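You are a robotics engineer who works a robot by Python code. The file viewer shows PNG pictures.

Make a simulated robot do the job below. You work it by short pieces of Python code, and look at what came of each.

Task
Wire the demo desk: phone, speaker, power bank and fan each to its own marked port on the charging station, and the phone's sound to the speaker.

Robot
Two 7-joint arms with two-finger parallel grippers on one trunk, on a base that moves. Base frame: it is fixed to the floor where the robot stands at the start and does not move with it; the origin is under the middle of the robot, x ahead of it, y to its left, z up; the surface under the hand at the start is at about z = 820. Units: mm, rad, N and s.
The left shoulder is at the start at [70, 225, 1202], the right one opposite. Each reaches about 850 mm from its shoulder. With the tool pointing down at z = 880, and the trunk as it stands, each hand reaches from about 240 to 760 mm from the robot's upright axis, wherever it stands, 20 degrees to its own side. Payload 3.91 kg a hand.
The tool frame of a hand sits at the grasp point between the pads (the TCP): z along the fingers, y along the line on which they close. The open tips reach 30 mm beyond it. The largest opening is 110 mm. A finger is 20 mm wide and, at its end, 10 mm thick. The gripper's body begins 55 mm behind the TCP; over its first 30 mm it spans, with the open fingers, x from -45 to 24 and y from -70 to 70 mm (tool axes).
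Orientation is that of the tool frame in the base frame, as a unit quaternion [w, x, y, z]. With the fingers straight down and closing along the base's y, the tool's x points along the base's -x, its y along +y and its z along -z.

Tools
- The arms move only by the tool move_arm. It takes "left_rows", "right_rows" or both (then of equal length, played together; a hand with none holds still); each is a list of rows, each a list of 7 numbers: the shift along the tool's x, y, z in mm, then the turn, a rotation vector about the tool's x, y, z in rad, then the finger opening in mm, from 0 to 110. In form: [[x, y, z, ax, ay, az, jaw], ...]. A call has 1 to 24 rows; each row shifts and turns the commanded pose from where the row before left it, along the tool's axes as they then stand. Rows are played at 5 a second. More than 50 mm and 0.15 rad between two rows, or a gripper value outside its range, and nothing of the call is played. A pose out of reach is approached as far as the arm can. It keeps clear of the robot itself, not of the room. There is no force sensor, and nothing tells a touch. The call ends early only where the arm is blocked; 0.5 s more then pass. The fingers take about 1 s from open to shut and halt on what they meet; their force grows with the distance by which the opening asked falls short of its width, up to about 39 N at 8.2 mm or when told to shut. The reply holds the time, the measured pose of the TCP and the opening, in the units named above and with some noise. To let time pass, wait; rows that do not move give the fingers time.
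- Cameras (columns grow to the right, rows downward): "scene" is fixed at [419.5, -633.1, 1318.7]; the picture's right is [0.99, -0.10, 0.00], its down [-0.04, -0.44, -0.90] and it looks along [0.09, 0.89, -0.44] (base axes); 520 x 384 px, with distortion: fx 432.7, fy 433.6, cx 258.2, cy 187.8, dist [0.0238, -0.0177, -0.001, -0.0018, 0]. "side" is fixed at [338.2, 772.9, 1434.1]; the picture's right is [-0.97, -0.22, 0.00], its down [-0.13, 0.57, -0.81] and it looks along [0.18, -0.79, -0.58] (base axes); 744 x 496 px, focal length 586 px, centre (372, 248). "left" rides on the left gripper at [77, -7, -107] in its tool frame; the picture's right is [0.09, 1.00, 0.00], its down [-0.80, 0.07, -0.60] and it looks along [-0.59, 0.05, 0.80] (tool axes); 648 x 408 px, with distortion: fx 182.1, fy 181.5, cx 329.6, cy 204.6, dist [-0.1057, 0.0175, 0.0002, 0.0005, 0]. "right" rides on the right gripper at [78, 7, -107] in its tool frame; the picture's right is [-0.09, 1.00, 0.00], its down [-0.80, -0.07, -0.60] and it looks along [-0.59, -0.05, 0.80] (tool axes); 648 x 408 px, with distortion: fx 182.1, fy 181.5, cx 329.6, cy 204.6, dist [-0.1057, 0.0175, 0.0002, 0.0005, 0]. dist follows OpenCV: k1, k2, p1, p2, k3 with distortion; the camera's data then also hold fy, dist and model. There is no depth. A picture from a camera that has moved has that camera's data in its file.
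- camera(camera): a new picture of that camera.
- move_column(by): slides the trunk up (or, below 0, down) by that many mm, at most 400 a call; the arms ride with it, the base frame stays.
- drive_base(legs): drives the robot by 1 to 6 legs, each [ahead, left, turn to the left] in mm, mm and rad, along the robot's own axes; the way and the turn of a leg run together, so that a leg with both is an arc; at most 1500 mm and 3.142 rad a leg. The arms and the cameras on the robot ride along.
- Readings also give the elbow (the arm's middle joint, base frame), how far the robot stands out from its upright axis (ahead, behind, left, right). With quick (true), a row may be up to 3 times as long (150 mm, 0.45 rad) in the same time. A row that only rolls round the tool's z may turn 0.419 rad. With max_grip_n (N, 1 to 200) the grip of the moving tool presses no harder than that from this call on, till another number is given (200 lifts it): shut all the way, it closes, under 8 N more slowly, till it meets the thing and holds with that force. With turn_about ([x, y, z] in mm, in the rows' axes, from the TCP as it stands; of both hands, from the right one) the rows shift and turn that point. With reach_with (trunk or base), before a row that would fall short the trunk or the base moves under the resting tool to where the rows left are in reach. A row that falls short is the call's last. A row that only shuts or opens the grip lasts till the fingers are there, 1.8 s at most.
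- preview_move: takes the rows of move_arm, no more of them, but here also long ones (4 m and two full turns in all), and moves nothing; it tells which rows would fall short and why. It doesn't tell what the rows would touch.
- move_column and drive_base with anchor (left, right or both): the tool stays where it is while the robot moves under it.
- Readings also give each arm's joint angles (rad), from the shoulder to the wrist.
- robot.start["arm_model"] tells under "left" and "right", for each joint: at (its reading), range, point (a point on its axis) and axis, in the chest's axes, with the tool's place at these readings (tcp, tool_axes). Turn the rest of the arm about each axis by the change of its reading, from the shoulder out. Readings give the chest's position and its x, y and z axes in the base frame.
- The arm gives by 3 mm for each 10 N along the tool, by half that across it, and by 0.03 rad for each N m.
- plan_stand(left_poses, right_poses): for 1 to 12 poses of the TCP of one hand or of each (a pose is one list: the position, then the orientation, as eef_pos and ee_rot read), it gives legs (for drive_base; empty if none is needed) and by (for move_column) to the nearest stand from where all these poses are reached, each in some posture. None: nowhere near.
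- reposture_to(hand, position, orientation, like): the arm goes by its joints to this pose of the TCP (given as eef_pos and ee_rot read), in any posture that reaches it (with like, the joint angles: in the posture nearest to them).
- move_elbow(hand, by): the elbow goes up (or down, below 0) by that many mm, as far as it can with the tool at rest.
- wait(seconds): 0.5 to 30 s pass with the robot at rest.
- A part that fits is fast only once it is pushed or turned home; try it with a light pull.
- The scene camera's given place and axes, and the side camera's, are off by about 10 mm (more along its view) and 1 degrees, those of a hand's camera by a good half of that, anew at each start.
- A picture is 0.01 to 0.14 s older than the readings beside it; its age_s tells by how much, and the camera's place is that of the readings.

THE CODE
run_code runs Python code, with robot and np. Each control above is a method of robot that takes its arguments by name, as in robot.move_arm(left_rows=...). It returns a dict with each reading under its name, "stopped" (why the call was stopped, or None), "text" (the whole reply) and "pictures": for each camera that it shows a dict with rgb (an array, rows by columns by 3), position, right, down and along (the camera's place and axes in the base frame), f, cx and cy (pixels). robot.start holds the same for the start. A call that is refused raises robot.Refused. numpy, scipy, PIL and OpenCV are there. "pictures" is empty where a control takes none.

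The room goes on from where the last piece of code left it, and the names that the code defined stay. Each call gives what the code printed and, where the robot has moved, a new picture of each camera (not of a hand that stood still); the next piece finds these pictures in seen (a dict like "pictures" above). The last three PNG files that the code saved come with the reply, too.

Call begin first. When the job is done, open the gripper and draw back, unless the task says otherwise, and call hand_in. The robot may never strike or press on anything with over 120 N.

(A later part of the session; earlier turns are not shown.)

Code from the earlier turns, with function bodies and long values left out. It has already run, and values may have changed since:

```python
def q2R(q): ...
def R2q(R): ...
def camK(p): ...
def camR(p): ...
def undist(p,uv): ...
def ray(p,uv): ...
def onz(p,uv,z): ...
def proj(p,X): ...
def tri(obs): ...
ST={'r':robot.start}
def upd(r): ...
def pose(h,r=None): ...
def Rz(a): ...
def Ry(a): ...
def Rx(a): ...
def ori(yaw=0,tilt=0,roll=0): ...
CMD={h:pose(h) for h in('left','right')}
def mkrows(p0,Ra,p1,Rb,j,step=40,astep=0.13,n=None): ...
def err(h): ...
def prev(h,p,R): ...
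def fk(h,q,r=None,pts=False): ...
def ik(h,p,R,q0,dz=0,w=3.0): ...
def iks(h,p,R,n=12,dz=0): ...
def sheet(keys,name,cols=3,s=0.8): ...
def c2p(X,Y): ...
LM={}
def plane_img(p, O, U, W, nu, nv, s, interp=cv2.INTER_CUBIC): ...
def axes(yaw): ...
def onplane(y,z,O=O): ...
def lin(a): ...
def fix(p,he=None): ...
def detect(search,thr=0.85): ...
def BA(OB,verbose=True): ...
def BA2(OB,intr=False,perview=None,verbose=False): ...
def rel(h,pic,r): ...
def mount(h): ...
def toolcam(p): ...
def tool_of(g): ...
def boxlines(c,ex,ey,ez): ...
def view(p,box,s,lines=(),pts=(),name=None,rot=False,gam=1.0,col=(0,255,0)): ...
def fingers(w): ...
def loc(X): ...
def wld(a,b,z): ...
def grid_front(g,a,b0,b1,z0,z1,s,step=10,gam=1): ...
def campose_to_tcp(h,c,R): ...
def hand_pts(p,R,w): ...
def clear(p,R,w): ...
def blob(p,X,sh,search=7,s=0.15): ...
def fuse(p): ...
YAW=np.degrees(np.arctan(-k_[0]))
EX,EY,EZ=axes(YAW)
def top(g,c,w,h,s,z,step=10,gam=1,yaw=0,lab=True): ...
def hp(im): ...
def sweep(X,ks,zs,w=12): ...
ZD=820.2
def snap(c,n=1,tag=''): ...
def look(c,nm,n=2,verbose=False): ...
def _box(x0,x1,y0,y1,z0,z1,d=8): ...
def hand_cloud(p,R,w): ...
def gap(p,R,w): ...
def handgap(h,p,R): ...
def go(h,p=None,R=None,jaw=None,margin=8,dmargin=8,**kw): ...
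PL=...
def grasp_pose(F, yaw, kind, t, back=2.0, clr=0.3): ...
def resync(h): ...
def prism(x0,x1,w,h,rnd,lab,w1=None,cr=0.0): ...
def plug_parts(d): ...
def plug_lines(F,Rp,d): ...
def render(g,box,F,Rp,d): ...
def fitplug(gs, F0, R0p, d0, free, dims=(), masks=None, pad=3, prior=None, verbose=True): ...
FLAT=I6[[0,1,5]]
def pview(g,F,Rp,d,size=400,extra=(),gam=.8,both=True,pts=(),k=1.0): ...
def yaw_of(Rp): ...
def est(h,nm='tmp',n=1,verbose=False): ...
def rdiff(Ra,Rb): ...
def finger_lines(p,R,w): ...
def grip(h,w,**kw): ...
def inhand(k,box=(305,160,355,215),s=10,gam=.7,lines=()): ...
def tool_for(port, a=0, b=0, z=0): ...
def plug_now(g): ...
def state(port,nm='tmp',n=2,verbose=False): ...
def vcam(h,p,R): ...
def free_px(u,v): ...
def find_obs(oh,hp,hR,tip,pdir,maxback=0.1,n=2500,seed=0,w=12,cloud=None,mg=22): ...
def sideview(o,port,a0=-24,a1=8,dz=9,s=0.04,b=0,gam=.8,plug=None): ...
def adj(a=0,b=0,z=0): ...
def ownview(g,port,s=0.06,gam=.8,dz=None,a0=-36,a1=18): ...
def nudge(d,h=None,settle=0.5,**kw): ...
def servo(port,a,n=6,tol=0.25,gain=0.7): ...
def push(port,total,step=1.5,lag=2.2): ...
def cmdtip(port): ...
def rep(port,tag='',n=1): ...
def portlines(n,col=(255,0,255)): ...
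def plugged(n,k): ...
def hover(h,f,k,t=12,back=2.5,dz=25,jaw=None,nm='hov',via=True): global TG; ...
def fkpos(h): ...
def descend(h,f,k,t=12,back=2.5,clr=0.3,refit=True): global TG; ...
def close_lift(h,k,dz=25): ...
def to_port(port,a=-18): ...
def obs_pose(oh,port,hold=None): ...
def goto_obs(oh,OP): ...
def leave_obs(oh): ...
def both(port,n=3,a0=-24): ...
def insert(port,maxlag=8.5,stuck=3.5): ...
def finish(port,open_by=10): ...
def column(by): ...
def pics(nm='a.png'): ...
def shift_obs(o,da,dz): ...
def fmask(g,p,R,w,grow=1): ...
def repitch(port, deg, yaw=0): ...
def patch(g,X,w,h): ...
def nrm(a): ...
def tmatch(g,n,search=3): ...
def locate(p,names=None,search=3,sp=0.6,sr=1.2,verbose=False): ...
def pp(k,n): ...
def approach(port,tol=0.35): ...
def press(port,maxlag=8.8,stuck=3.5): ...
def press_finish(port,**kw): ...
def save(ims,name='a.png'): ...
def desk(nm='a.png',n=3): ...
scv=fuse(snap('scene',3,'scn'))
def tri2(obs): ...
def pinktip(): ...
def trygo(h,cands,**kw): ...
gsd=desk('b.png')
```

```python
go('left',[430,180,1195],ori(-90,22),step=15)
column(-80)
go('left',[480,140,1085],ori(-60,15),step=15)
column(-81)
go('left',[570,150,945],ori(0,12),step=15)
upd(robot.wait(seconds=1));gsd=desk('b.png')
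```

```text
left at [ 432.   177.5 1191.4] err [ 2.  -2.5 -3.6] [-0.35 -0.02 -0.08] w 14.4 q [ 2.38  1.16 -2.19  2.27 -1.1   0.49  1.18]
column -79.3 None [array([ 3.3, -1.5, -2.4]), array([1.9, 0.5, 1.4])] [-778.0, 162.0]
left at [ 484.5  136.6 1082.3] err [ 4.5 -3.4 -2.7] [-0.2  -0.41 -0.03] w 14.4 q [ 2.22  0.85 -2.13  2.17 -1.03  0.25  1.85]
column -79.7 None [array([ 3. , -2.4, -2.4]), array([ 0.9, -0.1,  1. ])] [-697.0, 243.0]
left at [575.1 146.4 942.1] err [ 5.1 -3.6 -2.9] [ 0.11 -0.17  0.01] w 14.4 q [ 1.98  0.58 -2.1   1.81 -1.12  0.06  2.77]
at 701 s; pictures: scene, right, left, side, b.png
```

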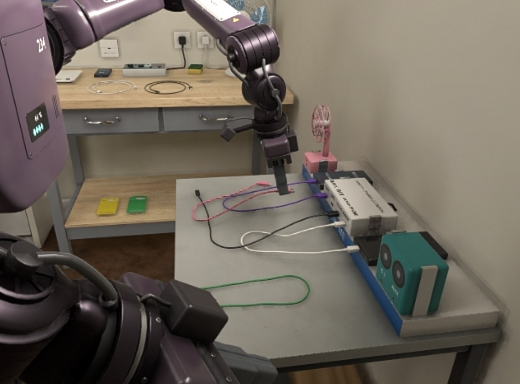

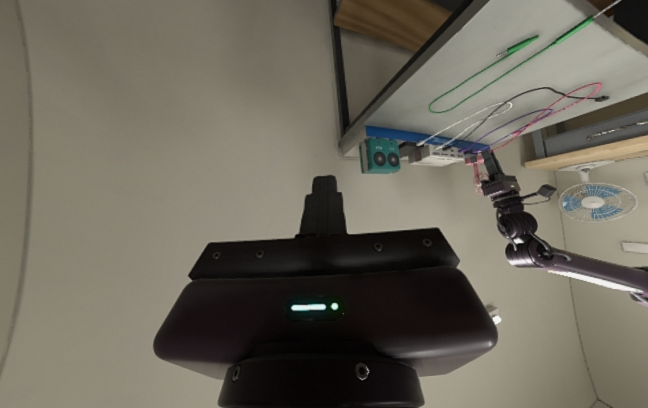

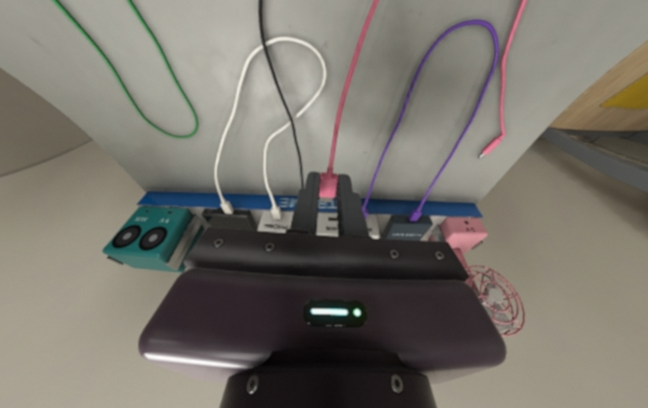

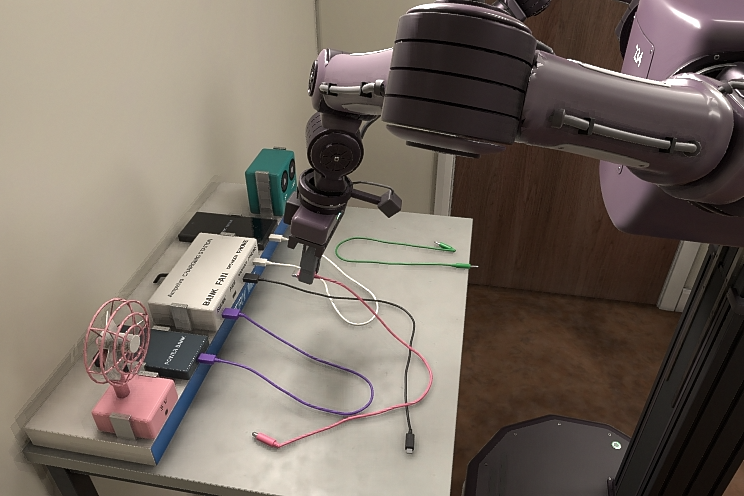

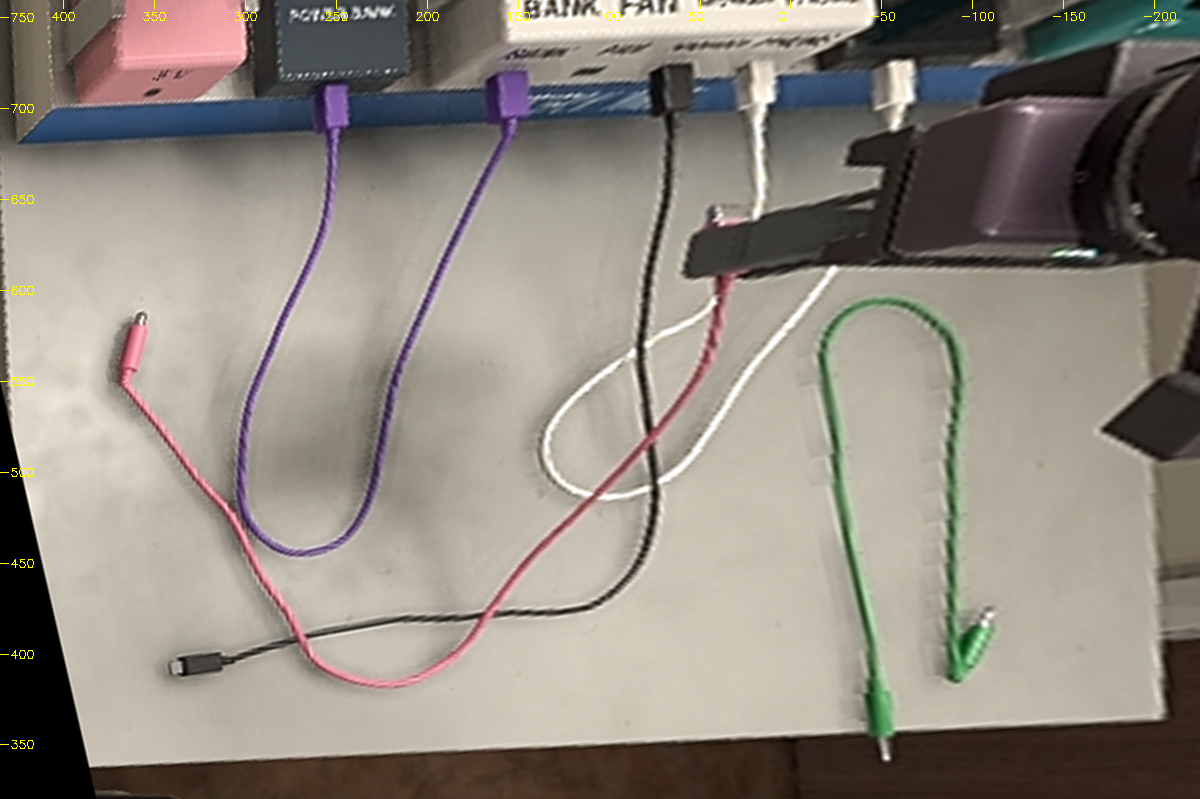

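```python
adj(0.5,0.1,0.3)
to_port('stF')
OP=obs_pose('right','stF')
go('right',[480,-250,1020],ori(25,55))
goto_obs('right',OP)
servo('stF',-5,n=3,tol=.5)
_=both('stF')
```

```text
left at [635.8 154.3 901.9] err [ 5.37 -4.79 -1.26] [ 0.11 -0.31  0.04] w 14.4 q [ 1.82  0.49 -2.1   1.51 -1.07  0.05  2.65]
left at [658.3 156.5 895.2] err [ 2.9  -3.84 -1.96] [ 0.01 -0.42 -0.09] w 14.4 q [ 1.79  0.44 -2.1   1.39 -1.05  0.08  2.59]
 tip [-7.66 -4.1  -1.65] cmd [-11.3   0.    0. ] ang [ 0.03 -0.44 -0.09] w 14.4 7 chest [59.3, -1.6, 1202.5] -0.0032
obs 2.54 (-50, 190, 65, 32, 70) [773.44  33.   973.23] margin 0.74
right at [ 479.  -248.5 1021.1] err [-1.   1.5  1.1] [-0.02  0.34  0.17] w 0.0 q [ 2.65  2.21 -2.5   2.52 -1.05 -0.34  1.46]
right at [ 668.   -31.8 1015.4] err [1.42 0.62 2.17] [ 0.04  0.25 -0.05] w 0.0 q [ 1.7   0.75 -2.07  1.91  0.03 -0.55  1.74]
right at [736.   15.  988.7] err [ 1.76 -1.02  0.47] [ 0.13  0.18 -0.16] w 0.0 q [ 1.61  0.5  -2.02  1.56  0.02 -0.46  1.8 ]
right at [775.2  34.3 974.7] err [1.76 1.3  1.47] [ 0.07  0.16 -0.06] w 0.0 q [ 1.53  0.37 -1.99  1.33  0.03 -0.38  1.79]
tip [-7.32 -3.33 -2.34] ang [-0.03 -0.47 -0.09] 8
tip [-4.65 -1.9  -0.04] ang [-0.05 -0.5  -0.12] 7
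tip [-4.16 -0.67  0.11] ang [-0.04 -0.49 -0.08] 7
 tip [-4.15 -0.67  0.1 ] cmd [-9.23  3.67  1.67] ang [-0.04 -0.5  -0.08] w 14.4 7 chest [62.0, 0.4, 1209.2] -0.0053
['tB', 'tP'] [-1.35 -0.2  -0.49 -0.66 -0.86  1.25] maxres 1.3
at 716 s; pictures: scene, right, left, side, a.png
```

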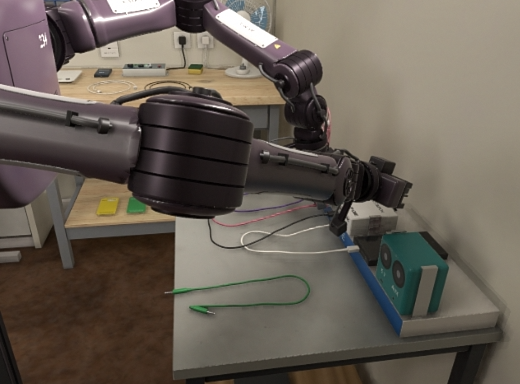

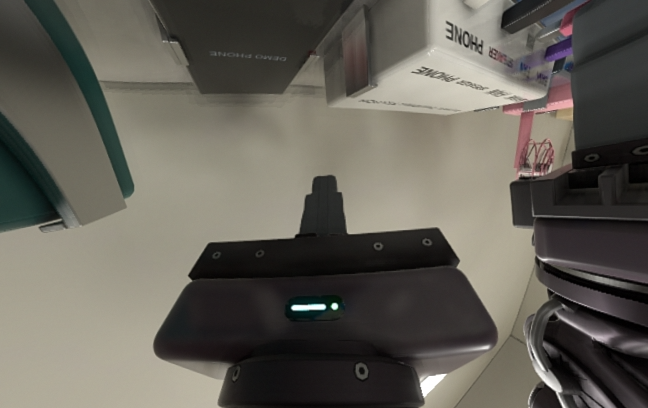

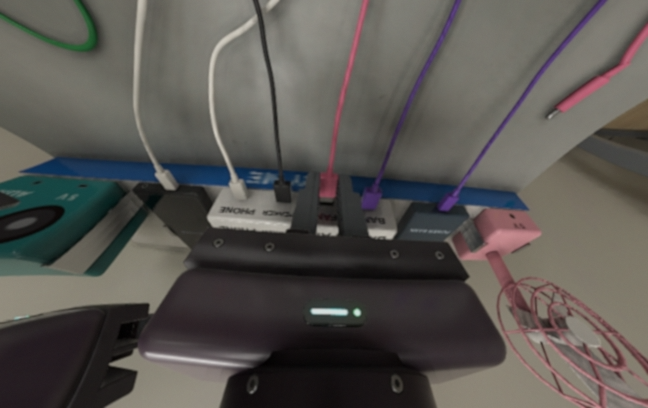

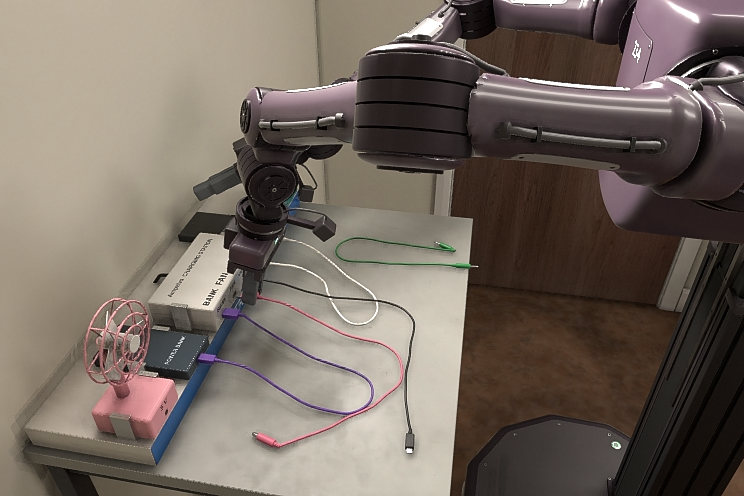

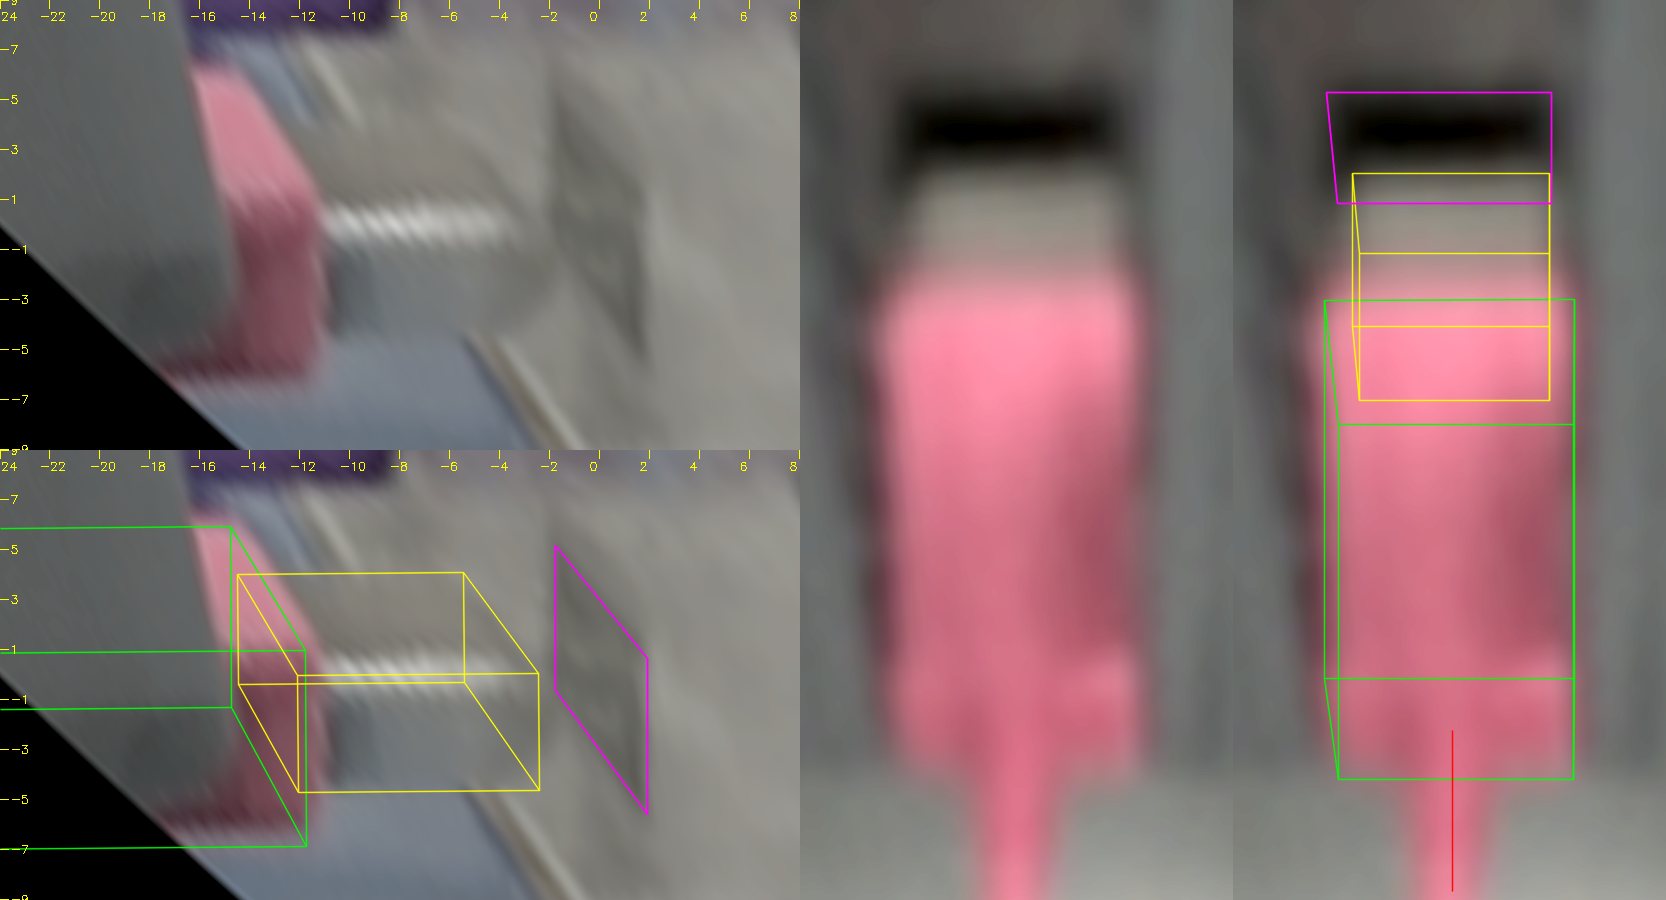

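```python
adj(0.4,0.1,0.25)
approach('stF')
ok=press_finish('stF');print(ok)
```

```text
start tip [-3.76 -0.59  0.37] cmd [-8.83  3.77  1.92] ang [-0.04 -0.51 -0.08] w 14.4 7 chest [62.0, 0.4, 1209.2] -0.0053
near tip [-3.8  -0.59  0.35] cmd [-7.63  4.12  1.7 ] ang [-0.05 -0.5  -0.11] w 14.4 7 chest [62.0, 0.4, 1209.2] -0.0053
near tip [-1.46 -0.12 -0.01] cmd [-6.43  4.47  1.49] ang [-0.02 -0.45 -0.08] w 14.4 6 chest [62.0, 0.4, 1209.2] -0.0053
 tip [-1.45 -0.07 -0.02] cmd [-6.43  4.47  1.49] ang [-0.03 -0.46 -0.09] w 14.4 6 chest [62.0, 0.4, 1209.2] -0.0053
push lag -0.0 tip [-2.03  0.59  0.16] cmd [-5.43  4.47  1.49] ang [-0.05 -0.57 -0.09] w 14.4 7 chest [62.0, 0.4, 1209.2] -0.0053
push lag 1.6 tip [-0.96 -0.31  0.09] cmd [-4.43  4.17  1.49] ang [-0.05 -0.42 -0.11] w 14.4 6 chest [62.0, 0.4, 1209.2] -0.0053
push lag 1.5 tip [ 0.11 -0.16  0.33] cmd [-3.43  4.33  1.49] ang [-0.02 -0.39 -0.08] w 14.4 6 chest [61.8, 0.4, 1209.2] -0.0052
push lag 1.4 tip [0.84 0.   0.25] cmd [-2.43  4.33  1.33] ang [-0.05 -0.44 -0.11] w 14.4 6 chest [60.7, 0.6, 1208.0] -0.0047
push lag 1.7 tip [ 1.17 -0.03  0.25] cmd [-1.43  4.33  1.33] ang [-0.04 -0.4  -0.12] w 14.4 6 chest [60.5, 0.6, 1208.0] -0.0045
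push lag 2.4 tip [ 1.87 -0.19  0.25] cmd [-0.43  4.33  1.33] ang [-0.   -0.31 -0.12] w 14.4 6 chest [60.2, 0.6, 1208.0] -0.0043
push lag 2.7 tip [ 2.35 -0.03  0.28] cmd [1.07 4.41 1.48] ang [-0.07 -0.03 -0.25] w 14.4 6 chest [60.8, -0.7, 1208.8] -0.0041
push lag 3.7 tip [ 3.18 -0.07  0.29] cmd [2.57 4.49 1.56] ang [-0.06  0.11 -0.23] w 14.4 6 chest [60.5, -0.7, 1208.8] -0.0039
push lag 4.4 tip [ 3.55 -0.04  0.29] cmd [4.07 4.52 1.61] ang [-0.05  0.19 -0.23] w 14.4 6 chest [58.8, 0.3, 1208.1] -0.0036
push lag 5.5 tip [3.67 0.02 0.27] cmd [5.07 4.55 1.63] ang [-0.06  0.17 -0.23] w 14.4 6 chest [58.7, 0.3, 1208.1] -0.0035
push lag 6.4 tip [4.1  0.15 0.26] cmd [6.07 4.57 1.63] ang [-0.04  0.28 -0.23] w 14.4 6 chest [58.4, 0.3, 1208.1] -0.0033
push lag 6.9 tip [4.7  0.09 0.24] cmd [7.07 4.62 1.64] ang [-0.02  0.29 -0.21] w 14.4 6 chest [59.0, 1.0, 1206.6] -0.0026
push lag 7.3 tip [8.19 0.13 0.31] cmd [8.07 4.62 1.63] ang [-0.01  0.11 -0.17] w 14.4 6 chest [59.2, -1.0, 1207.4] -0.0033
push lag 4.8 tip [8.82 0.27 0.3 ] cmd [9.57 4.64 1.65] ang [-0.07  0.16 -0.25] w 14.4 6 chest [59.2, -1.1, 1207.4] -0.0034
HOME
seat tip [8.82 0.23 0.31] cmd [11.07  4.64  1.65] ang [-0.06  0.26 -0.26] w 14.4 6 chest [58.9, -1.1, 1207.4] -0.0032
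 tip [8.81 0.2  0.27] cmd [11.07  4.64  1.65] ang [-0.05  0.27 -0.26] w 14.4 6 chest [58.9, -1.1, 1207.4] -0.0032
neutral tip [8.85 0.1  0.37] cmd [3.84 4.64 1.65] ang [-0.27 -0.42 -0.25] w 14.3 6 chest [63.5, -0.2, 1208.3] -0.0062
pull tip [8.83 0.07 0.4 ] cmd [1.64 4.64 1.65] ang [-0.23 -0.73 -0.19] w 14.3 6 chest [64.9, 0.6, 1208.1] -0.007
back tip [8.84 0.21 0.34] cmd [4.84 4.64 1.65] ang [-0.21 -0.28 -0.19] w 14.1 6 chest [63.3, 0.7, 1208.3] -0.0061
moved by the pull -0.019568768376915457
width 25.2 None
 tip [ 4.98  0.76 24.75] cmd [ 0.84  4.64 26.65] ang [-0.22 -0.22 -0.19] w 25.2 6 chest [61.6, 0.1, 1208.6] -0.0053
['tF', 'tP'] [-1.02  0.36 -0.29 -0.9  -0.77  1.57] maxres 2.1
True
at 742 s; pictures: scene, left, side, a.png
```

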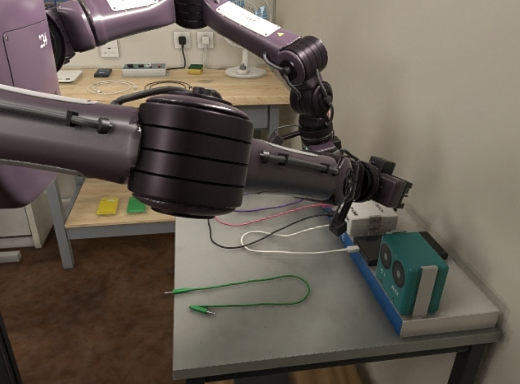

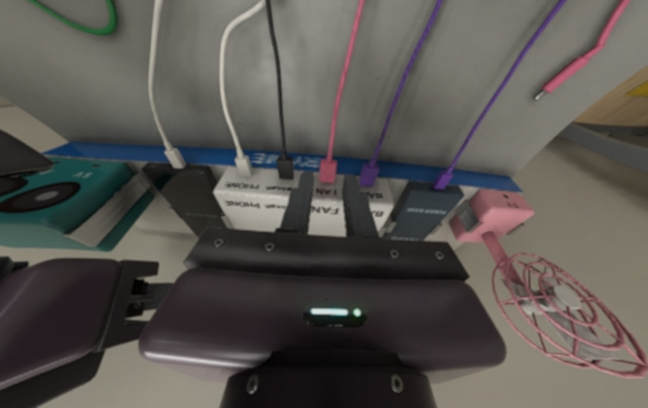

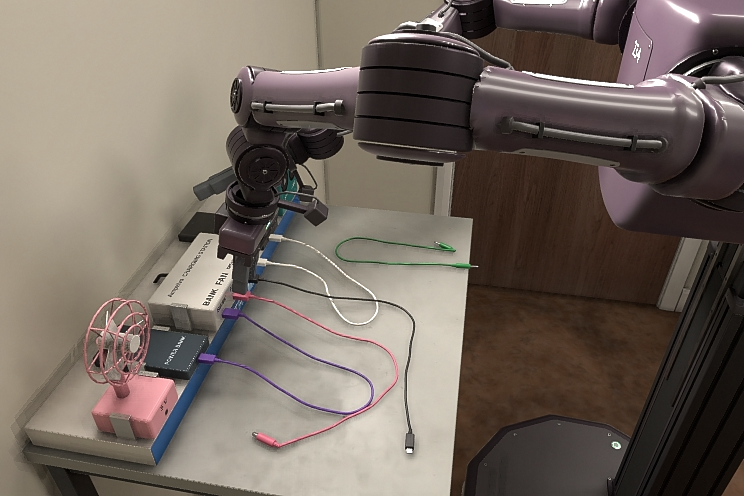

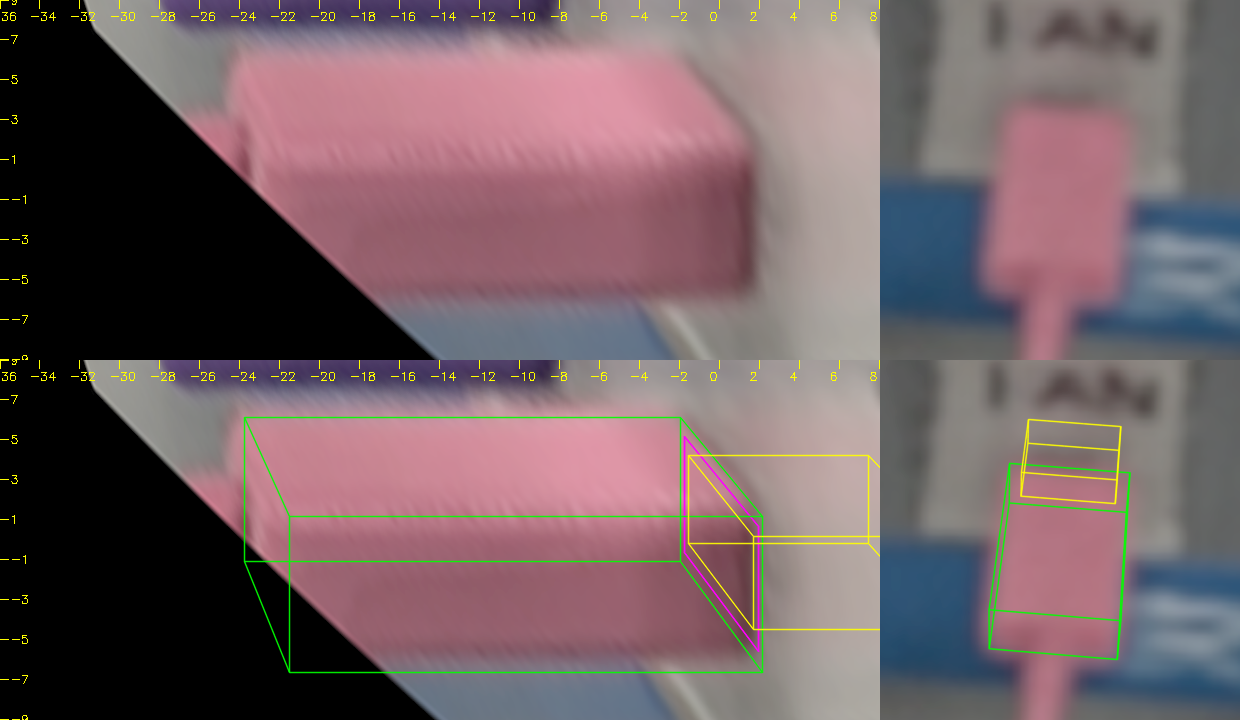

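```python
go('left',CMD['left'][0]+[-30,5,35],margin=0,step=15); plugged('stF','A'); leave_obs('right')
go('right',[620,-150,1030],ori(25,55))
for t in (12,16,18,20,24):
    tg=grasp_pose(LM['fan'],YAW,'B',t,2);p=tg[0]+[0,0,LM['fan'][2]-(ZD+4.6)]
    print(t,{k:round(v,1) for k,v in gap(p,tg[1],19).items() if v<25},{k:round(v,1) for k,v in gap(p+[0,0,25]-4*EX,tg[1],19).items() if v<25},ik('left',p,tg[1],ST['r']['left_joint angles'])[1:])
f=(np.array([578,352,ZD+4.6]),Rz(-15))
p,R,g=hover('left',f,'B',t=20,back=2)
save([top(g,(565,350),90,90,0.12,ZD+4.6)])
```

```text
left at [640.  165.6 956.9] err [ 3.1  -4.86 -1.66] [-0.22 -0.32 -0.12] w 25.2 q [ 1.9   0.54 -2.04  1.53 -1.17  0.11  2.61]
right at [735.7  15.8 988.7] err [ 1.46 -0.22  0.47] [ 0.01  0.24 -0.2 ] w 0.0 q [ 1.57  0.5  -1.98  1.55  0.02 -0.46  1.76]
right at [ 668.6  -31.2 1015.1] err [2.02 1.22 1.87] [ 0.01  0.24 -0.2 ] w 0.0 q [ 1.63  0.77 -1.99  1.9   0.01 -0.55  1.69]
right at [ 620.3 -147.4 1029.3] err [ 0.3  2.6 -0.7] [-0.06  0.07  0.11] w 0.0 q [ 1.78  1.12 -1.89  2.13 -0.53 -0.45  1.92]
12 {'riser': np.float64(11.1), 'fanbase': np.float64(2.0), 'cage': np.float64(-5.8)} {'fanbase': np.float64(6.0), 'cage': np.float64(-1.8)} (np.float64(0.033766863332913795), np.float64(0.3008184139375416))
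16 {'riser': np.float64(12.5), 'fanbase': np.float64(2.0), 'cage': np.float64(1.5)} {'fanbase': np.float64(6.0), 'cage': np.float64(5.5)} (np.float64(0.031400280073835336), np.float64(0.334017909014108))
18 {'riser': np.float64(13.1), 'fanbase': np.float64(2.0), 'cage': np.float64(5.1)} {'fanbase': np.float64(6.1), 'cage': np.float64(9.1)} (np.float64(0.030229751071587024), np.float64(0.3525212613181907))
20 {'riser': np.float64(13.7), 'fanbase': np.float64(2.0), 'cage': np.float64(8.8)} {'fanbase': np.float64(6.2), 'cage': np.float64(12.8)} (np.float64(0.02897037058994299), np.float64(0.37266445514402435))
24 {'riser': np.float64(14.5), 'fanbase': np.float64(2.0), 'cage': np.float64(16.1)} {'fanbase': np.float64(6.7), 'cage': np.float64(14.0)} (np.float64(0.025991595453017376), np.float64(0.41867639575263027))
left at [561.3 353.2 909.2] err [ 4.22 -4.41 -2.91] [-0.27 -0.43 -0.33] w 29.1 q [ 1.95  1.29 -2.15  1.87 -0.99 -0.07  1.85]
left at [560.7 353.5 873.1] err [ 3.62 -4.11 -4.01] [-0.29 -0.29 -0.1 ] w 29.1 q [ 1.85  1.26 -2.17  1.83 -0.89 -0.1   1.83]
pose err [ 3.09 -3.79 -2.82] [-0.34 -0.34 -0.09] ['sp5', 'cL', 'cR', 'tA']
at 751 s; pictures: scene, right, left, side, a.png
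```

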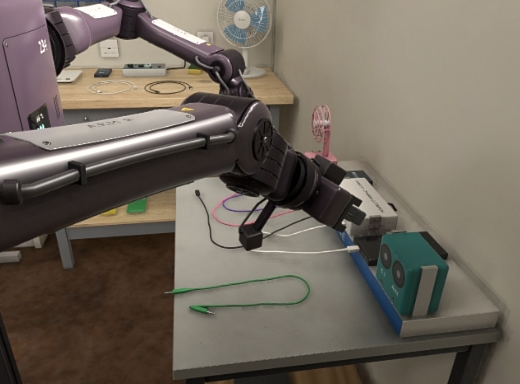

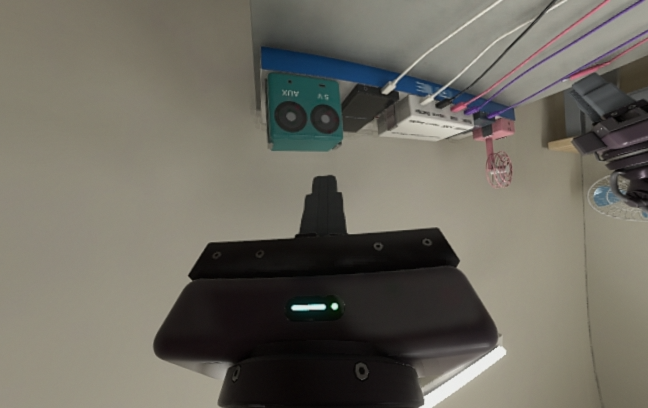

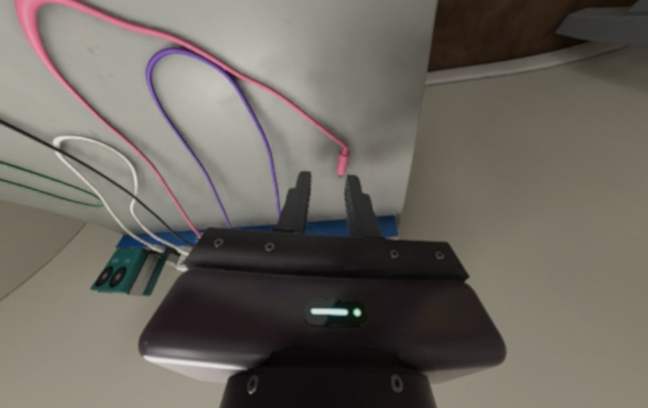

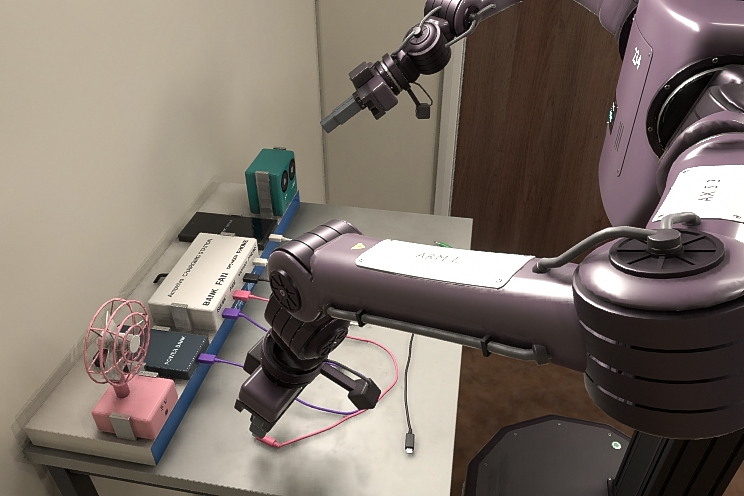

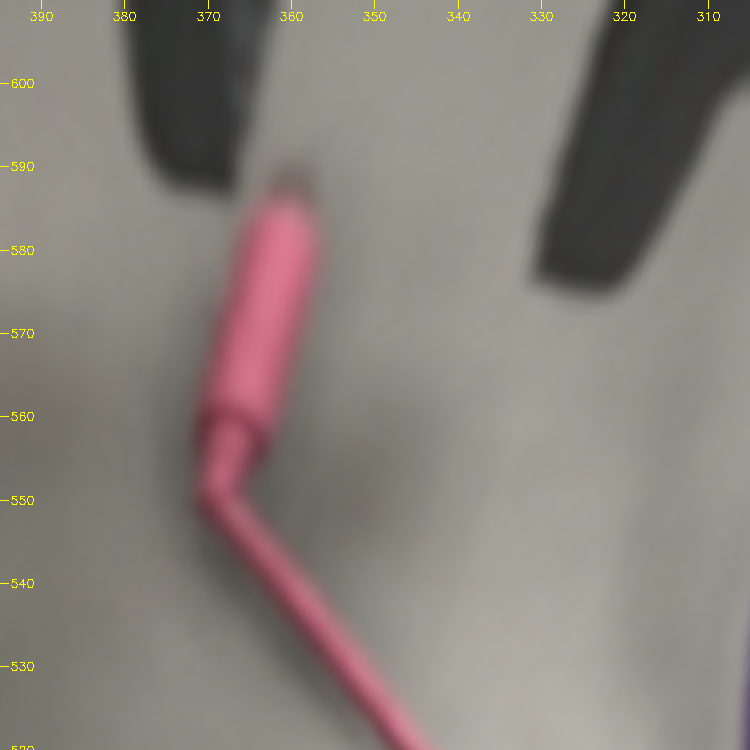

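```python
f=fitplug([g],np.array([580,361.5,ZD+4.6]),Rz(-14),PL['B'],FLAT,prior=[3,3,5])
p,R,g=hover('left',f,'B',t=20,back=2,via=False)
f=fitplug([g],f[0],f[1],PL['B'],FLAT,prior=[3,3,5])
f=descend('left',f,'B',t=20,back=2)
```

```text
fit [579.44 361.28 824.8 ] ypr [-14.57   0.     0.  ] dx [-0.49 -0.34 -0.57] {} rms 8.2
left at [562.4 363.3 874.1] err [ 3.92 -3.43 -3.01] [-0.39 -0.39 -0.07] w 29.1 q [ 1.85  1.28 -2.17  1.81 -0.89 -0.08  1.81]
pose err [ 3.63 -3.15 -2.85] [-0.3  -0.37 -0.05] ['sp5', 'cL', 'cR', 'tA']
fit [580.46 362.08 824.8 ] ypr [-12.4   0.    0. ] dx [0.79 1.03 2.17] {} rms 7.2
12 tool-target [ 3.35 -2.75  9.97] ang [-0.31 -0.06 -0.  ] plug shift [-0.66 -0.4   0.  ] -1.2 1
4 tool-target [ 1.13 -0.19  4.56] ang [-0.23 -0.07  0.22] plug shift [1.31 0.25 0.  ] 1.0 6
0 tool-target [-0.1  -0.01 -0.71] ang [-0.3  -0.02  0.27] plug shift [ 0.37 -0.46  0.  ] 0.4 4
in hand [-11.47  -0.    32.52] lateral -0.39148616793834323
at 756 s; pictures: scene, left, side, a.png
```

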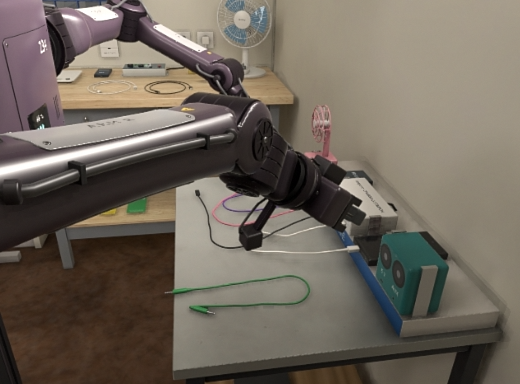

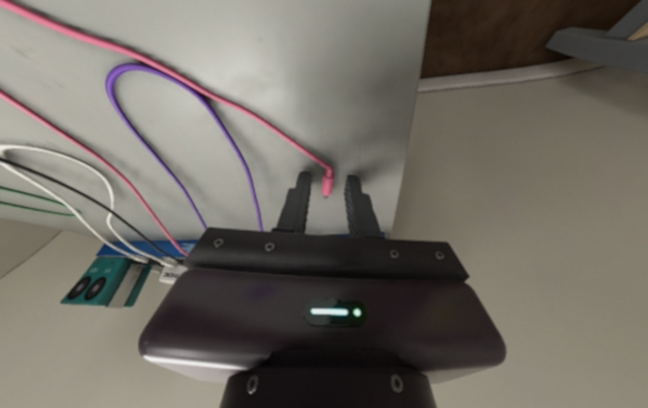

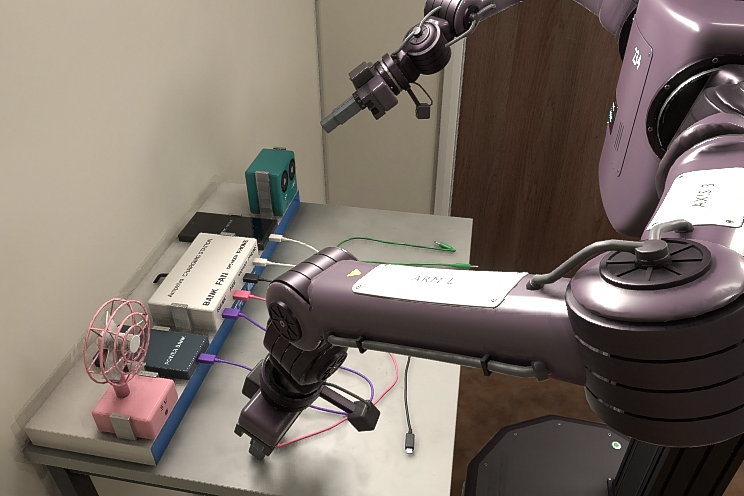

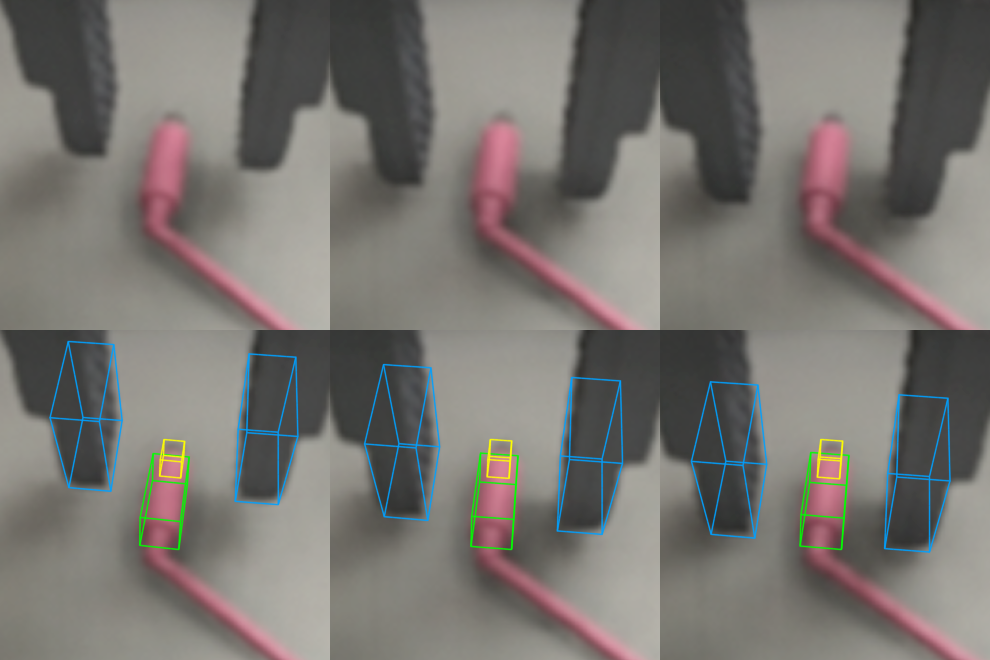

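```python
close_lift('left','B')
```

```text
width 13.3 None
width 7.8 None
left at [559.4 365.5 876.9] err [ 4.63 -4.28 -1.96] [-0.37 -0.49  0.14] w 7.8 q [ 1.84  1.3  -2.14  1.83 -0.91 -0.1   1.83]
at 760 s; pictures: scene, left, side, b.png
```

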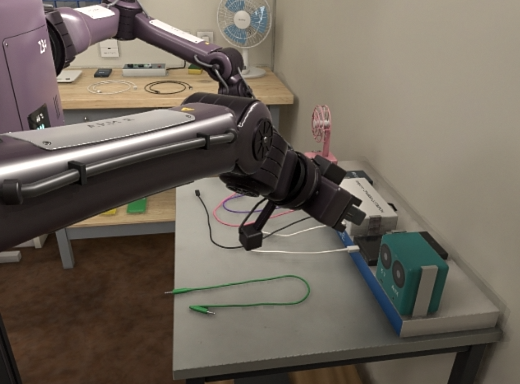

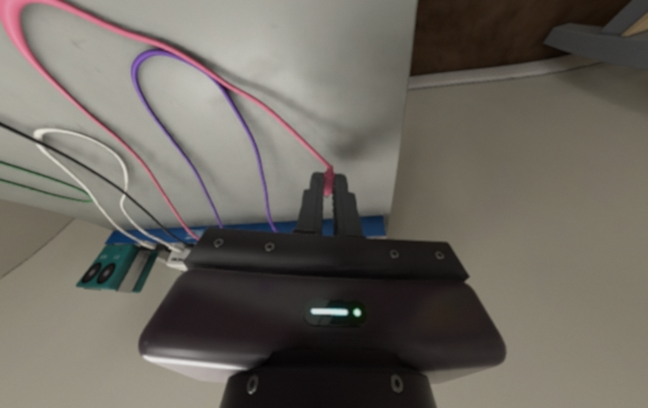

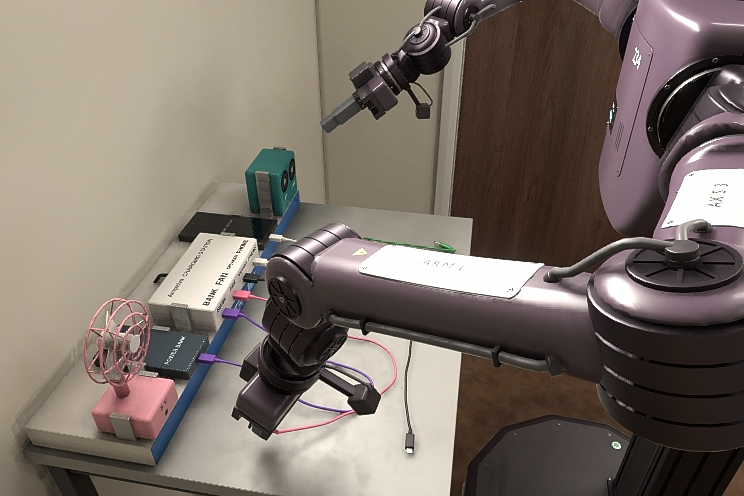

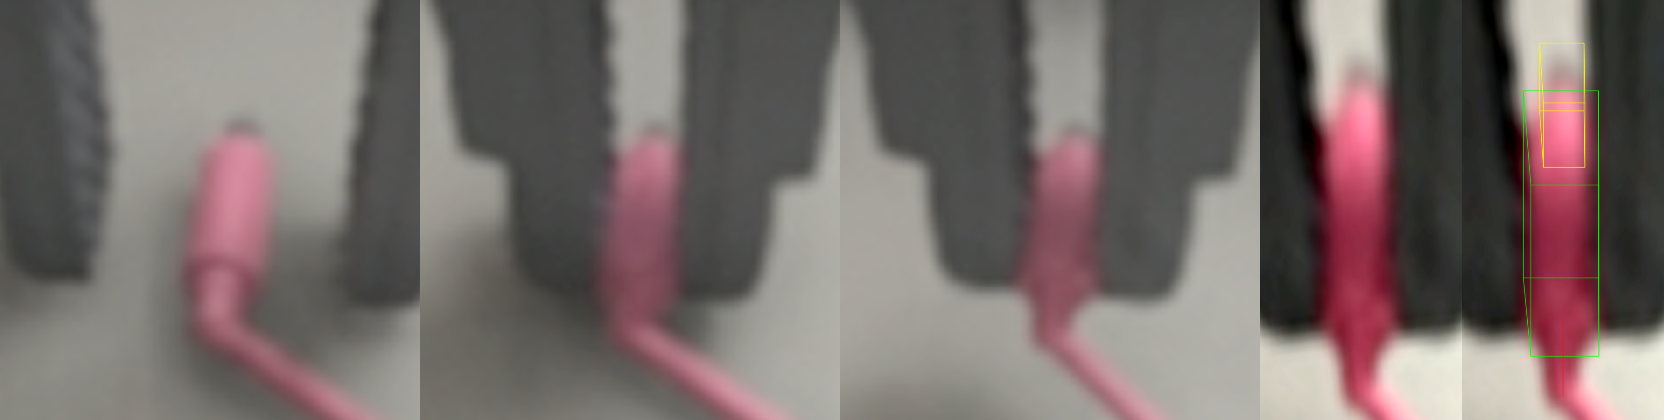

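```python
go('left',[585,375,910],ori(0,20),step=15)
to_port('fan',a=-22)
OP=obs_pose('right','fan')
```

```text
left at [589.4 371.2 909.2] err [ 4.4 -3.8 -0.8] [-0.25 -0.28  0.07] w 7.8 q [ 1.86  1.21 -2.07  1.76 -1.02 -0.12  2.1 ]
left at [618.6 376.  898.9] err [ 4.55 -4.44 -1.8 ] [-0.08 -0.52  0.08] w 7.8 q [ 1.81  1.12 -2.06  1.63 -0.98 -0.1   2.12]
left at [644.2 378.3 892.6] err [ 5.18 -3.38 -2.1 ] [-0.18 -0.3  -0.05] w 7.8 q [ 1.8   1.03 -2.08  1.52 -0.95 -0.04  2.11]
 tip [-10.94  -2.87  -0.65] cmd [-15.3   0.    0. ] ang [-0.14 -0.25  0.02] w 7.8 4 chest [60.9, 0.6, 1199.5] -0.0041
obs 2.4 (-75, 190, 65, 25, 70) [744.2  237.9  972.34] margin 0.18
at 764 s; pictures: scene, left, side
```

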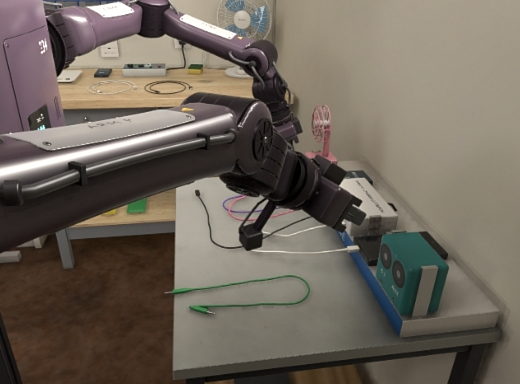

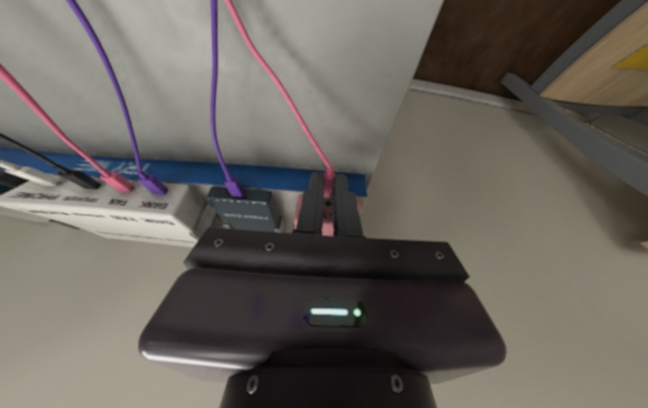

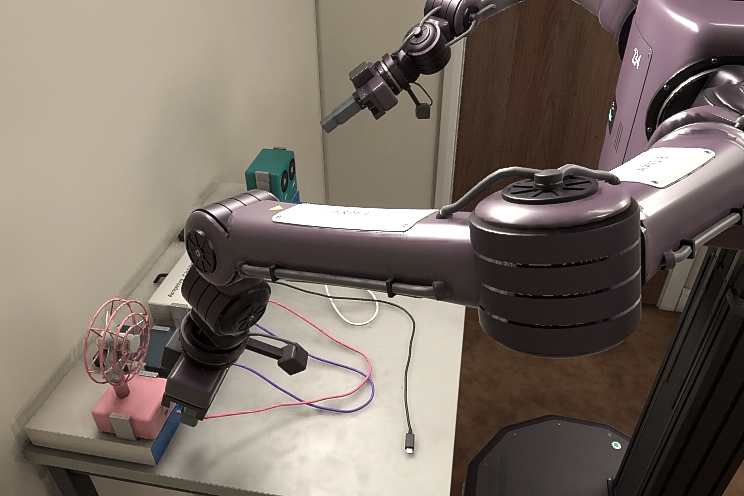

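```python
go('right',[620,50,1030],ori(25,65))
goto_obs('right',OP)
servo('fan',-5,n=4,tol=.5)
_=both('fan')
```

```text
right at [ 623.3   53.6 1029.7] err [ 3.3  3.6 -0.3] [0.12 0.38 0.05] w 0.0 q [ 1.68  0.49 -1.81  1.95 -0.53 -0.86  2.19]
right at [ 638.7  172.8 1012.6] err [1.37 0.32 0.26] [0.07 0.03 0.  ] w 0.0 q [ 1.6   0.1  -1.83  1.6  -0.39 -0.96  2.14]
right at [705.5 222.6 987.4] err [0.51 1.68 0.06] [-0.09 -0.    0.03] w 0.0 q [ 1.52 -0.12 -1.89  1.16 -0.26 -0.76  2.03]
right at [745.5 238.3 974.1] err [1.3  0.4  1.76] [-0.09 -0.    0.03] w 0.0 q [ 1.45 -0.25 -1.9   0.85 -0.21 -0.61  1.97]
tip [-11.18  -2.14  -0.66] ang [-0.13 -0.31  0.03] 4
tip [-3.94 -1.3  -0.86] ang [-0.21 -0.33 -0.05] 1
tip [-5.32 -0.32 -0.29] ang [-0.21 -0.28  0.05] 2
 tip [-5.31 -0.32 -0.31] cmd [-9.86  2.41  1.06] ang [-0.21 -0.28  0.05] w 8.3 2 chest [62.4, 3.3, 1200.8] -0.0048
['t5f'] [-0.59 -0.3   0.45 -0.04 -0.5  -0.39] maxres 0.2
at 774 s; pictures: scene, right, left, side, a.png
```

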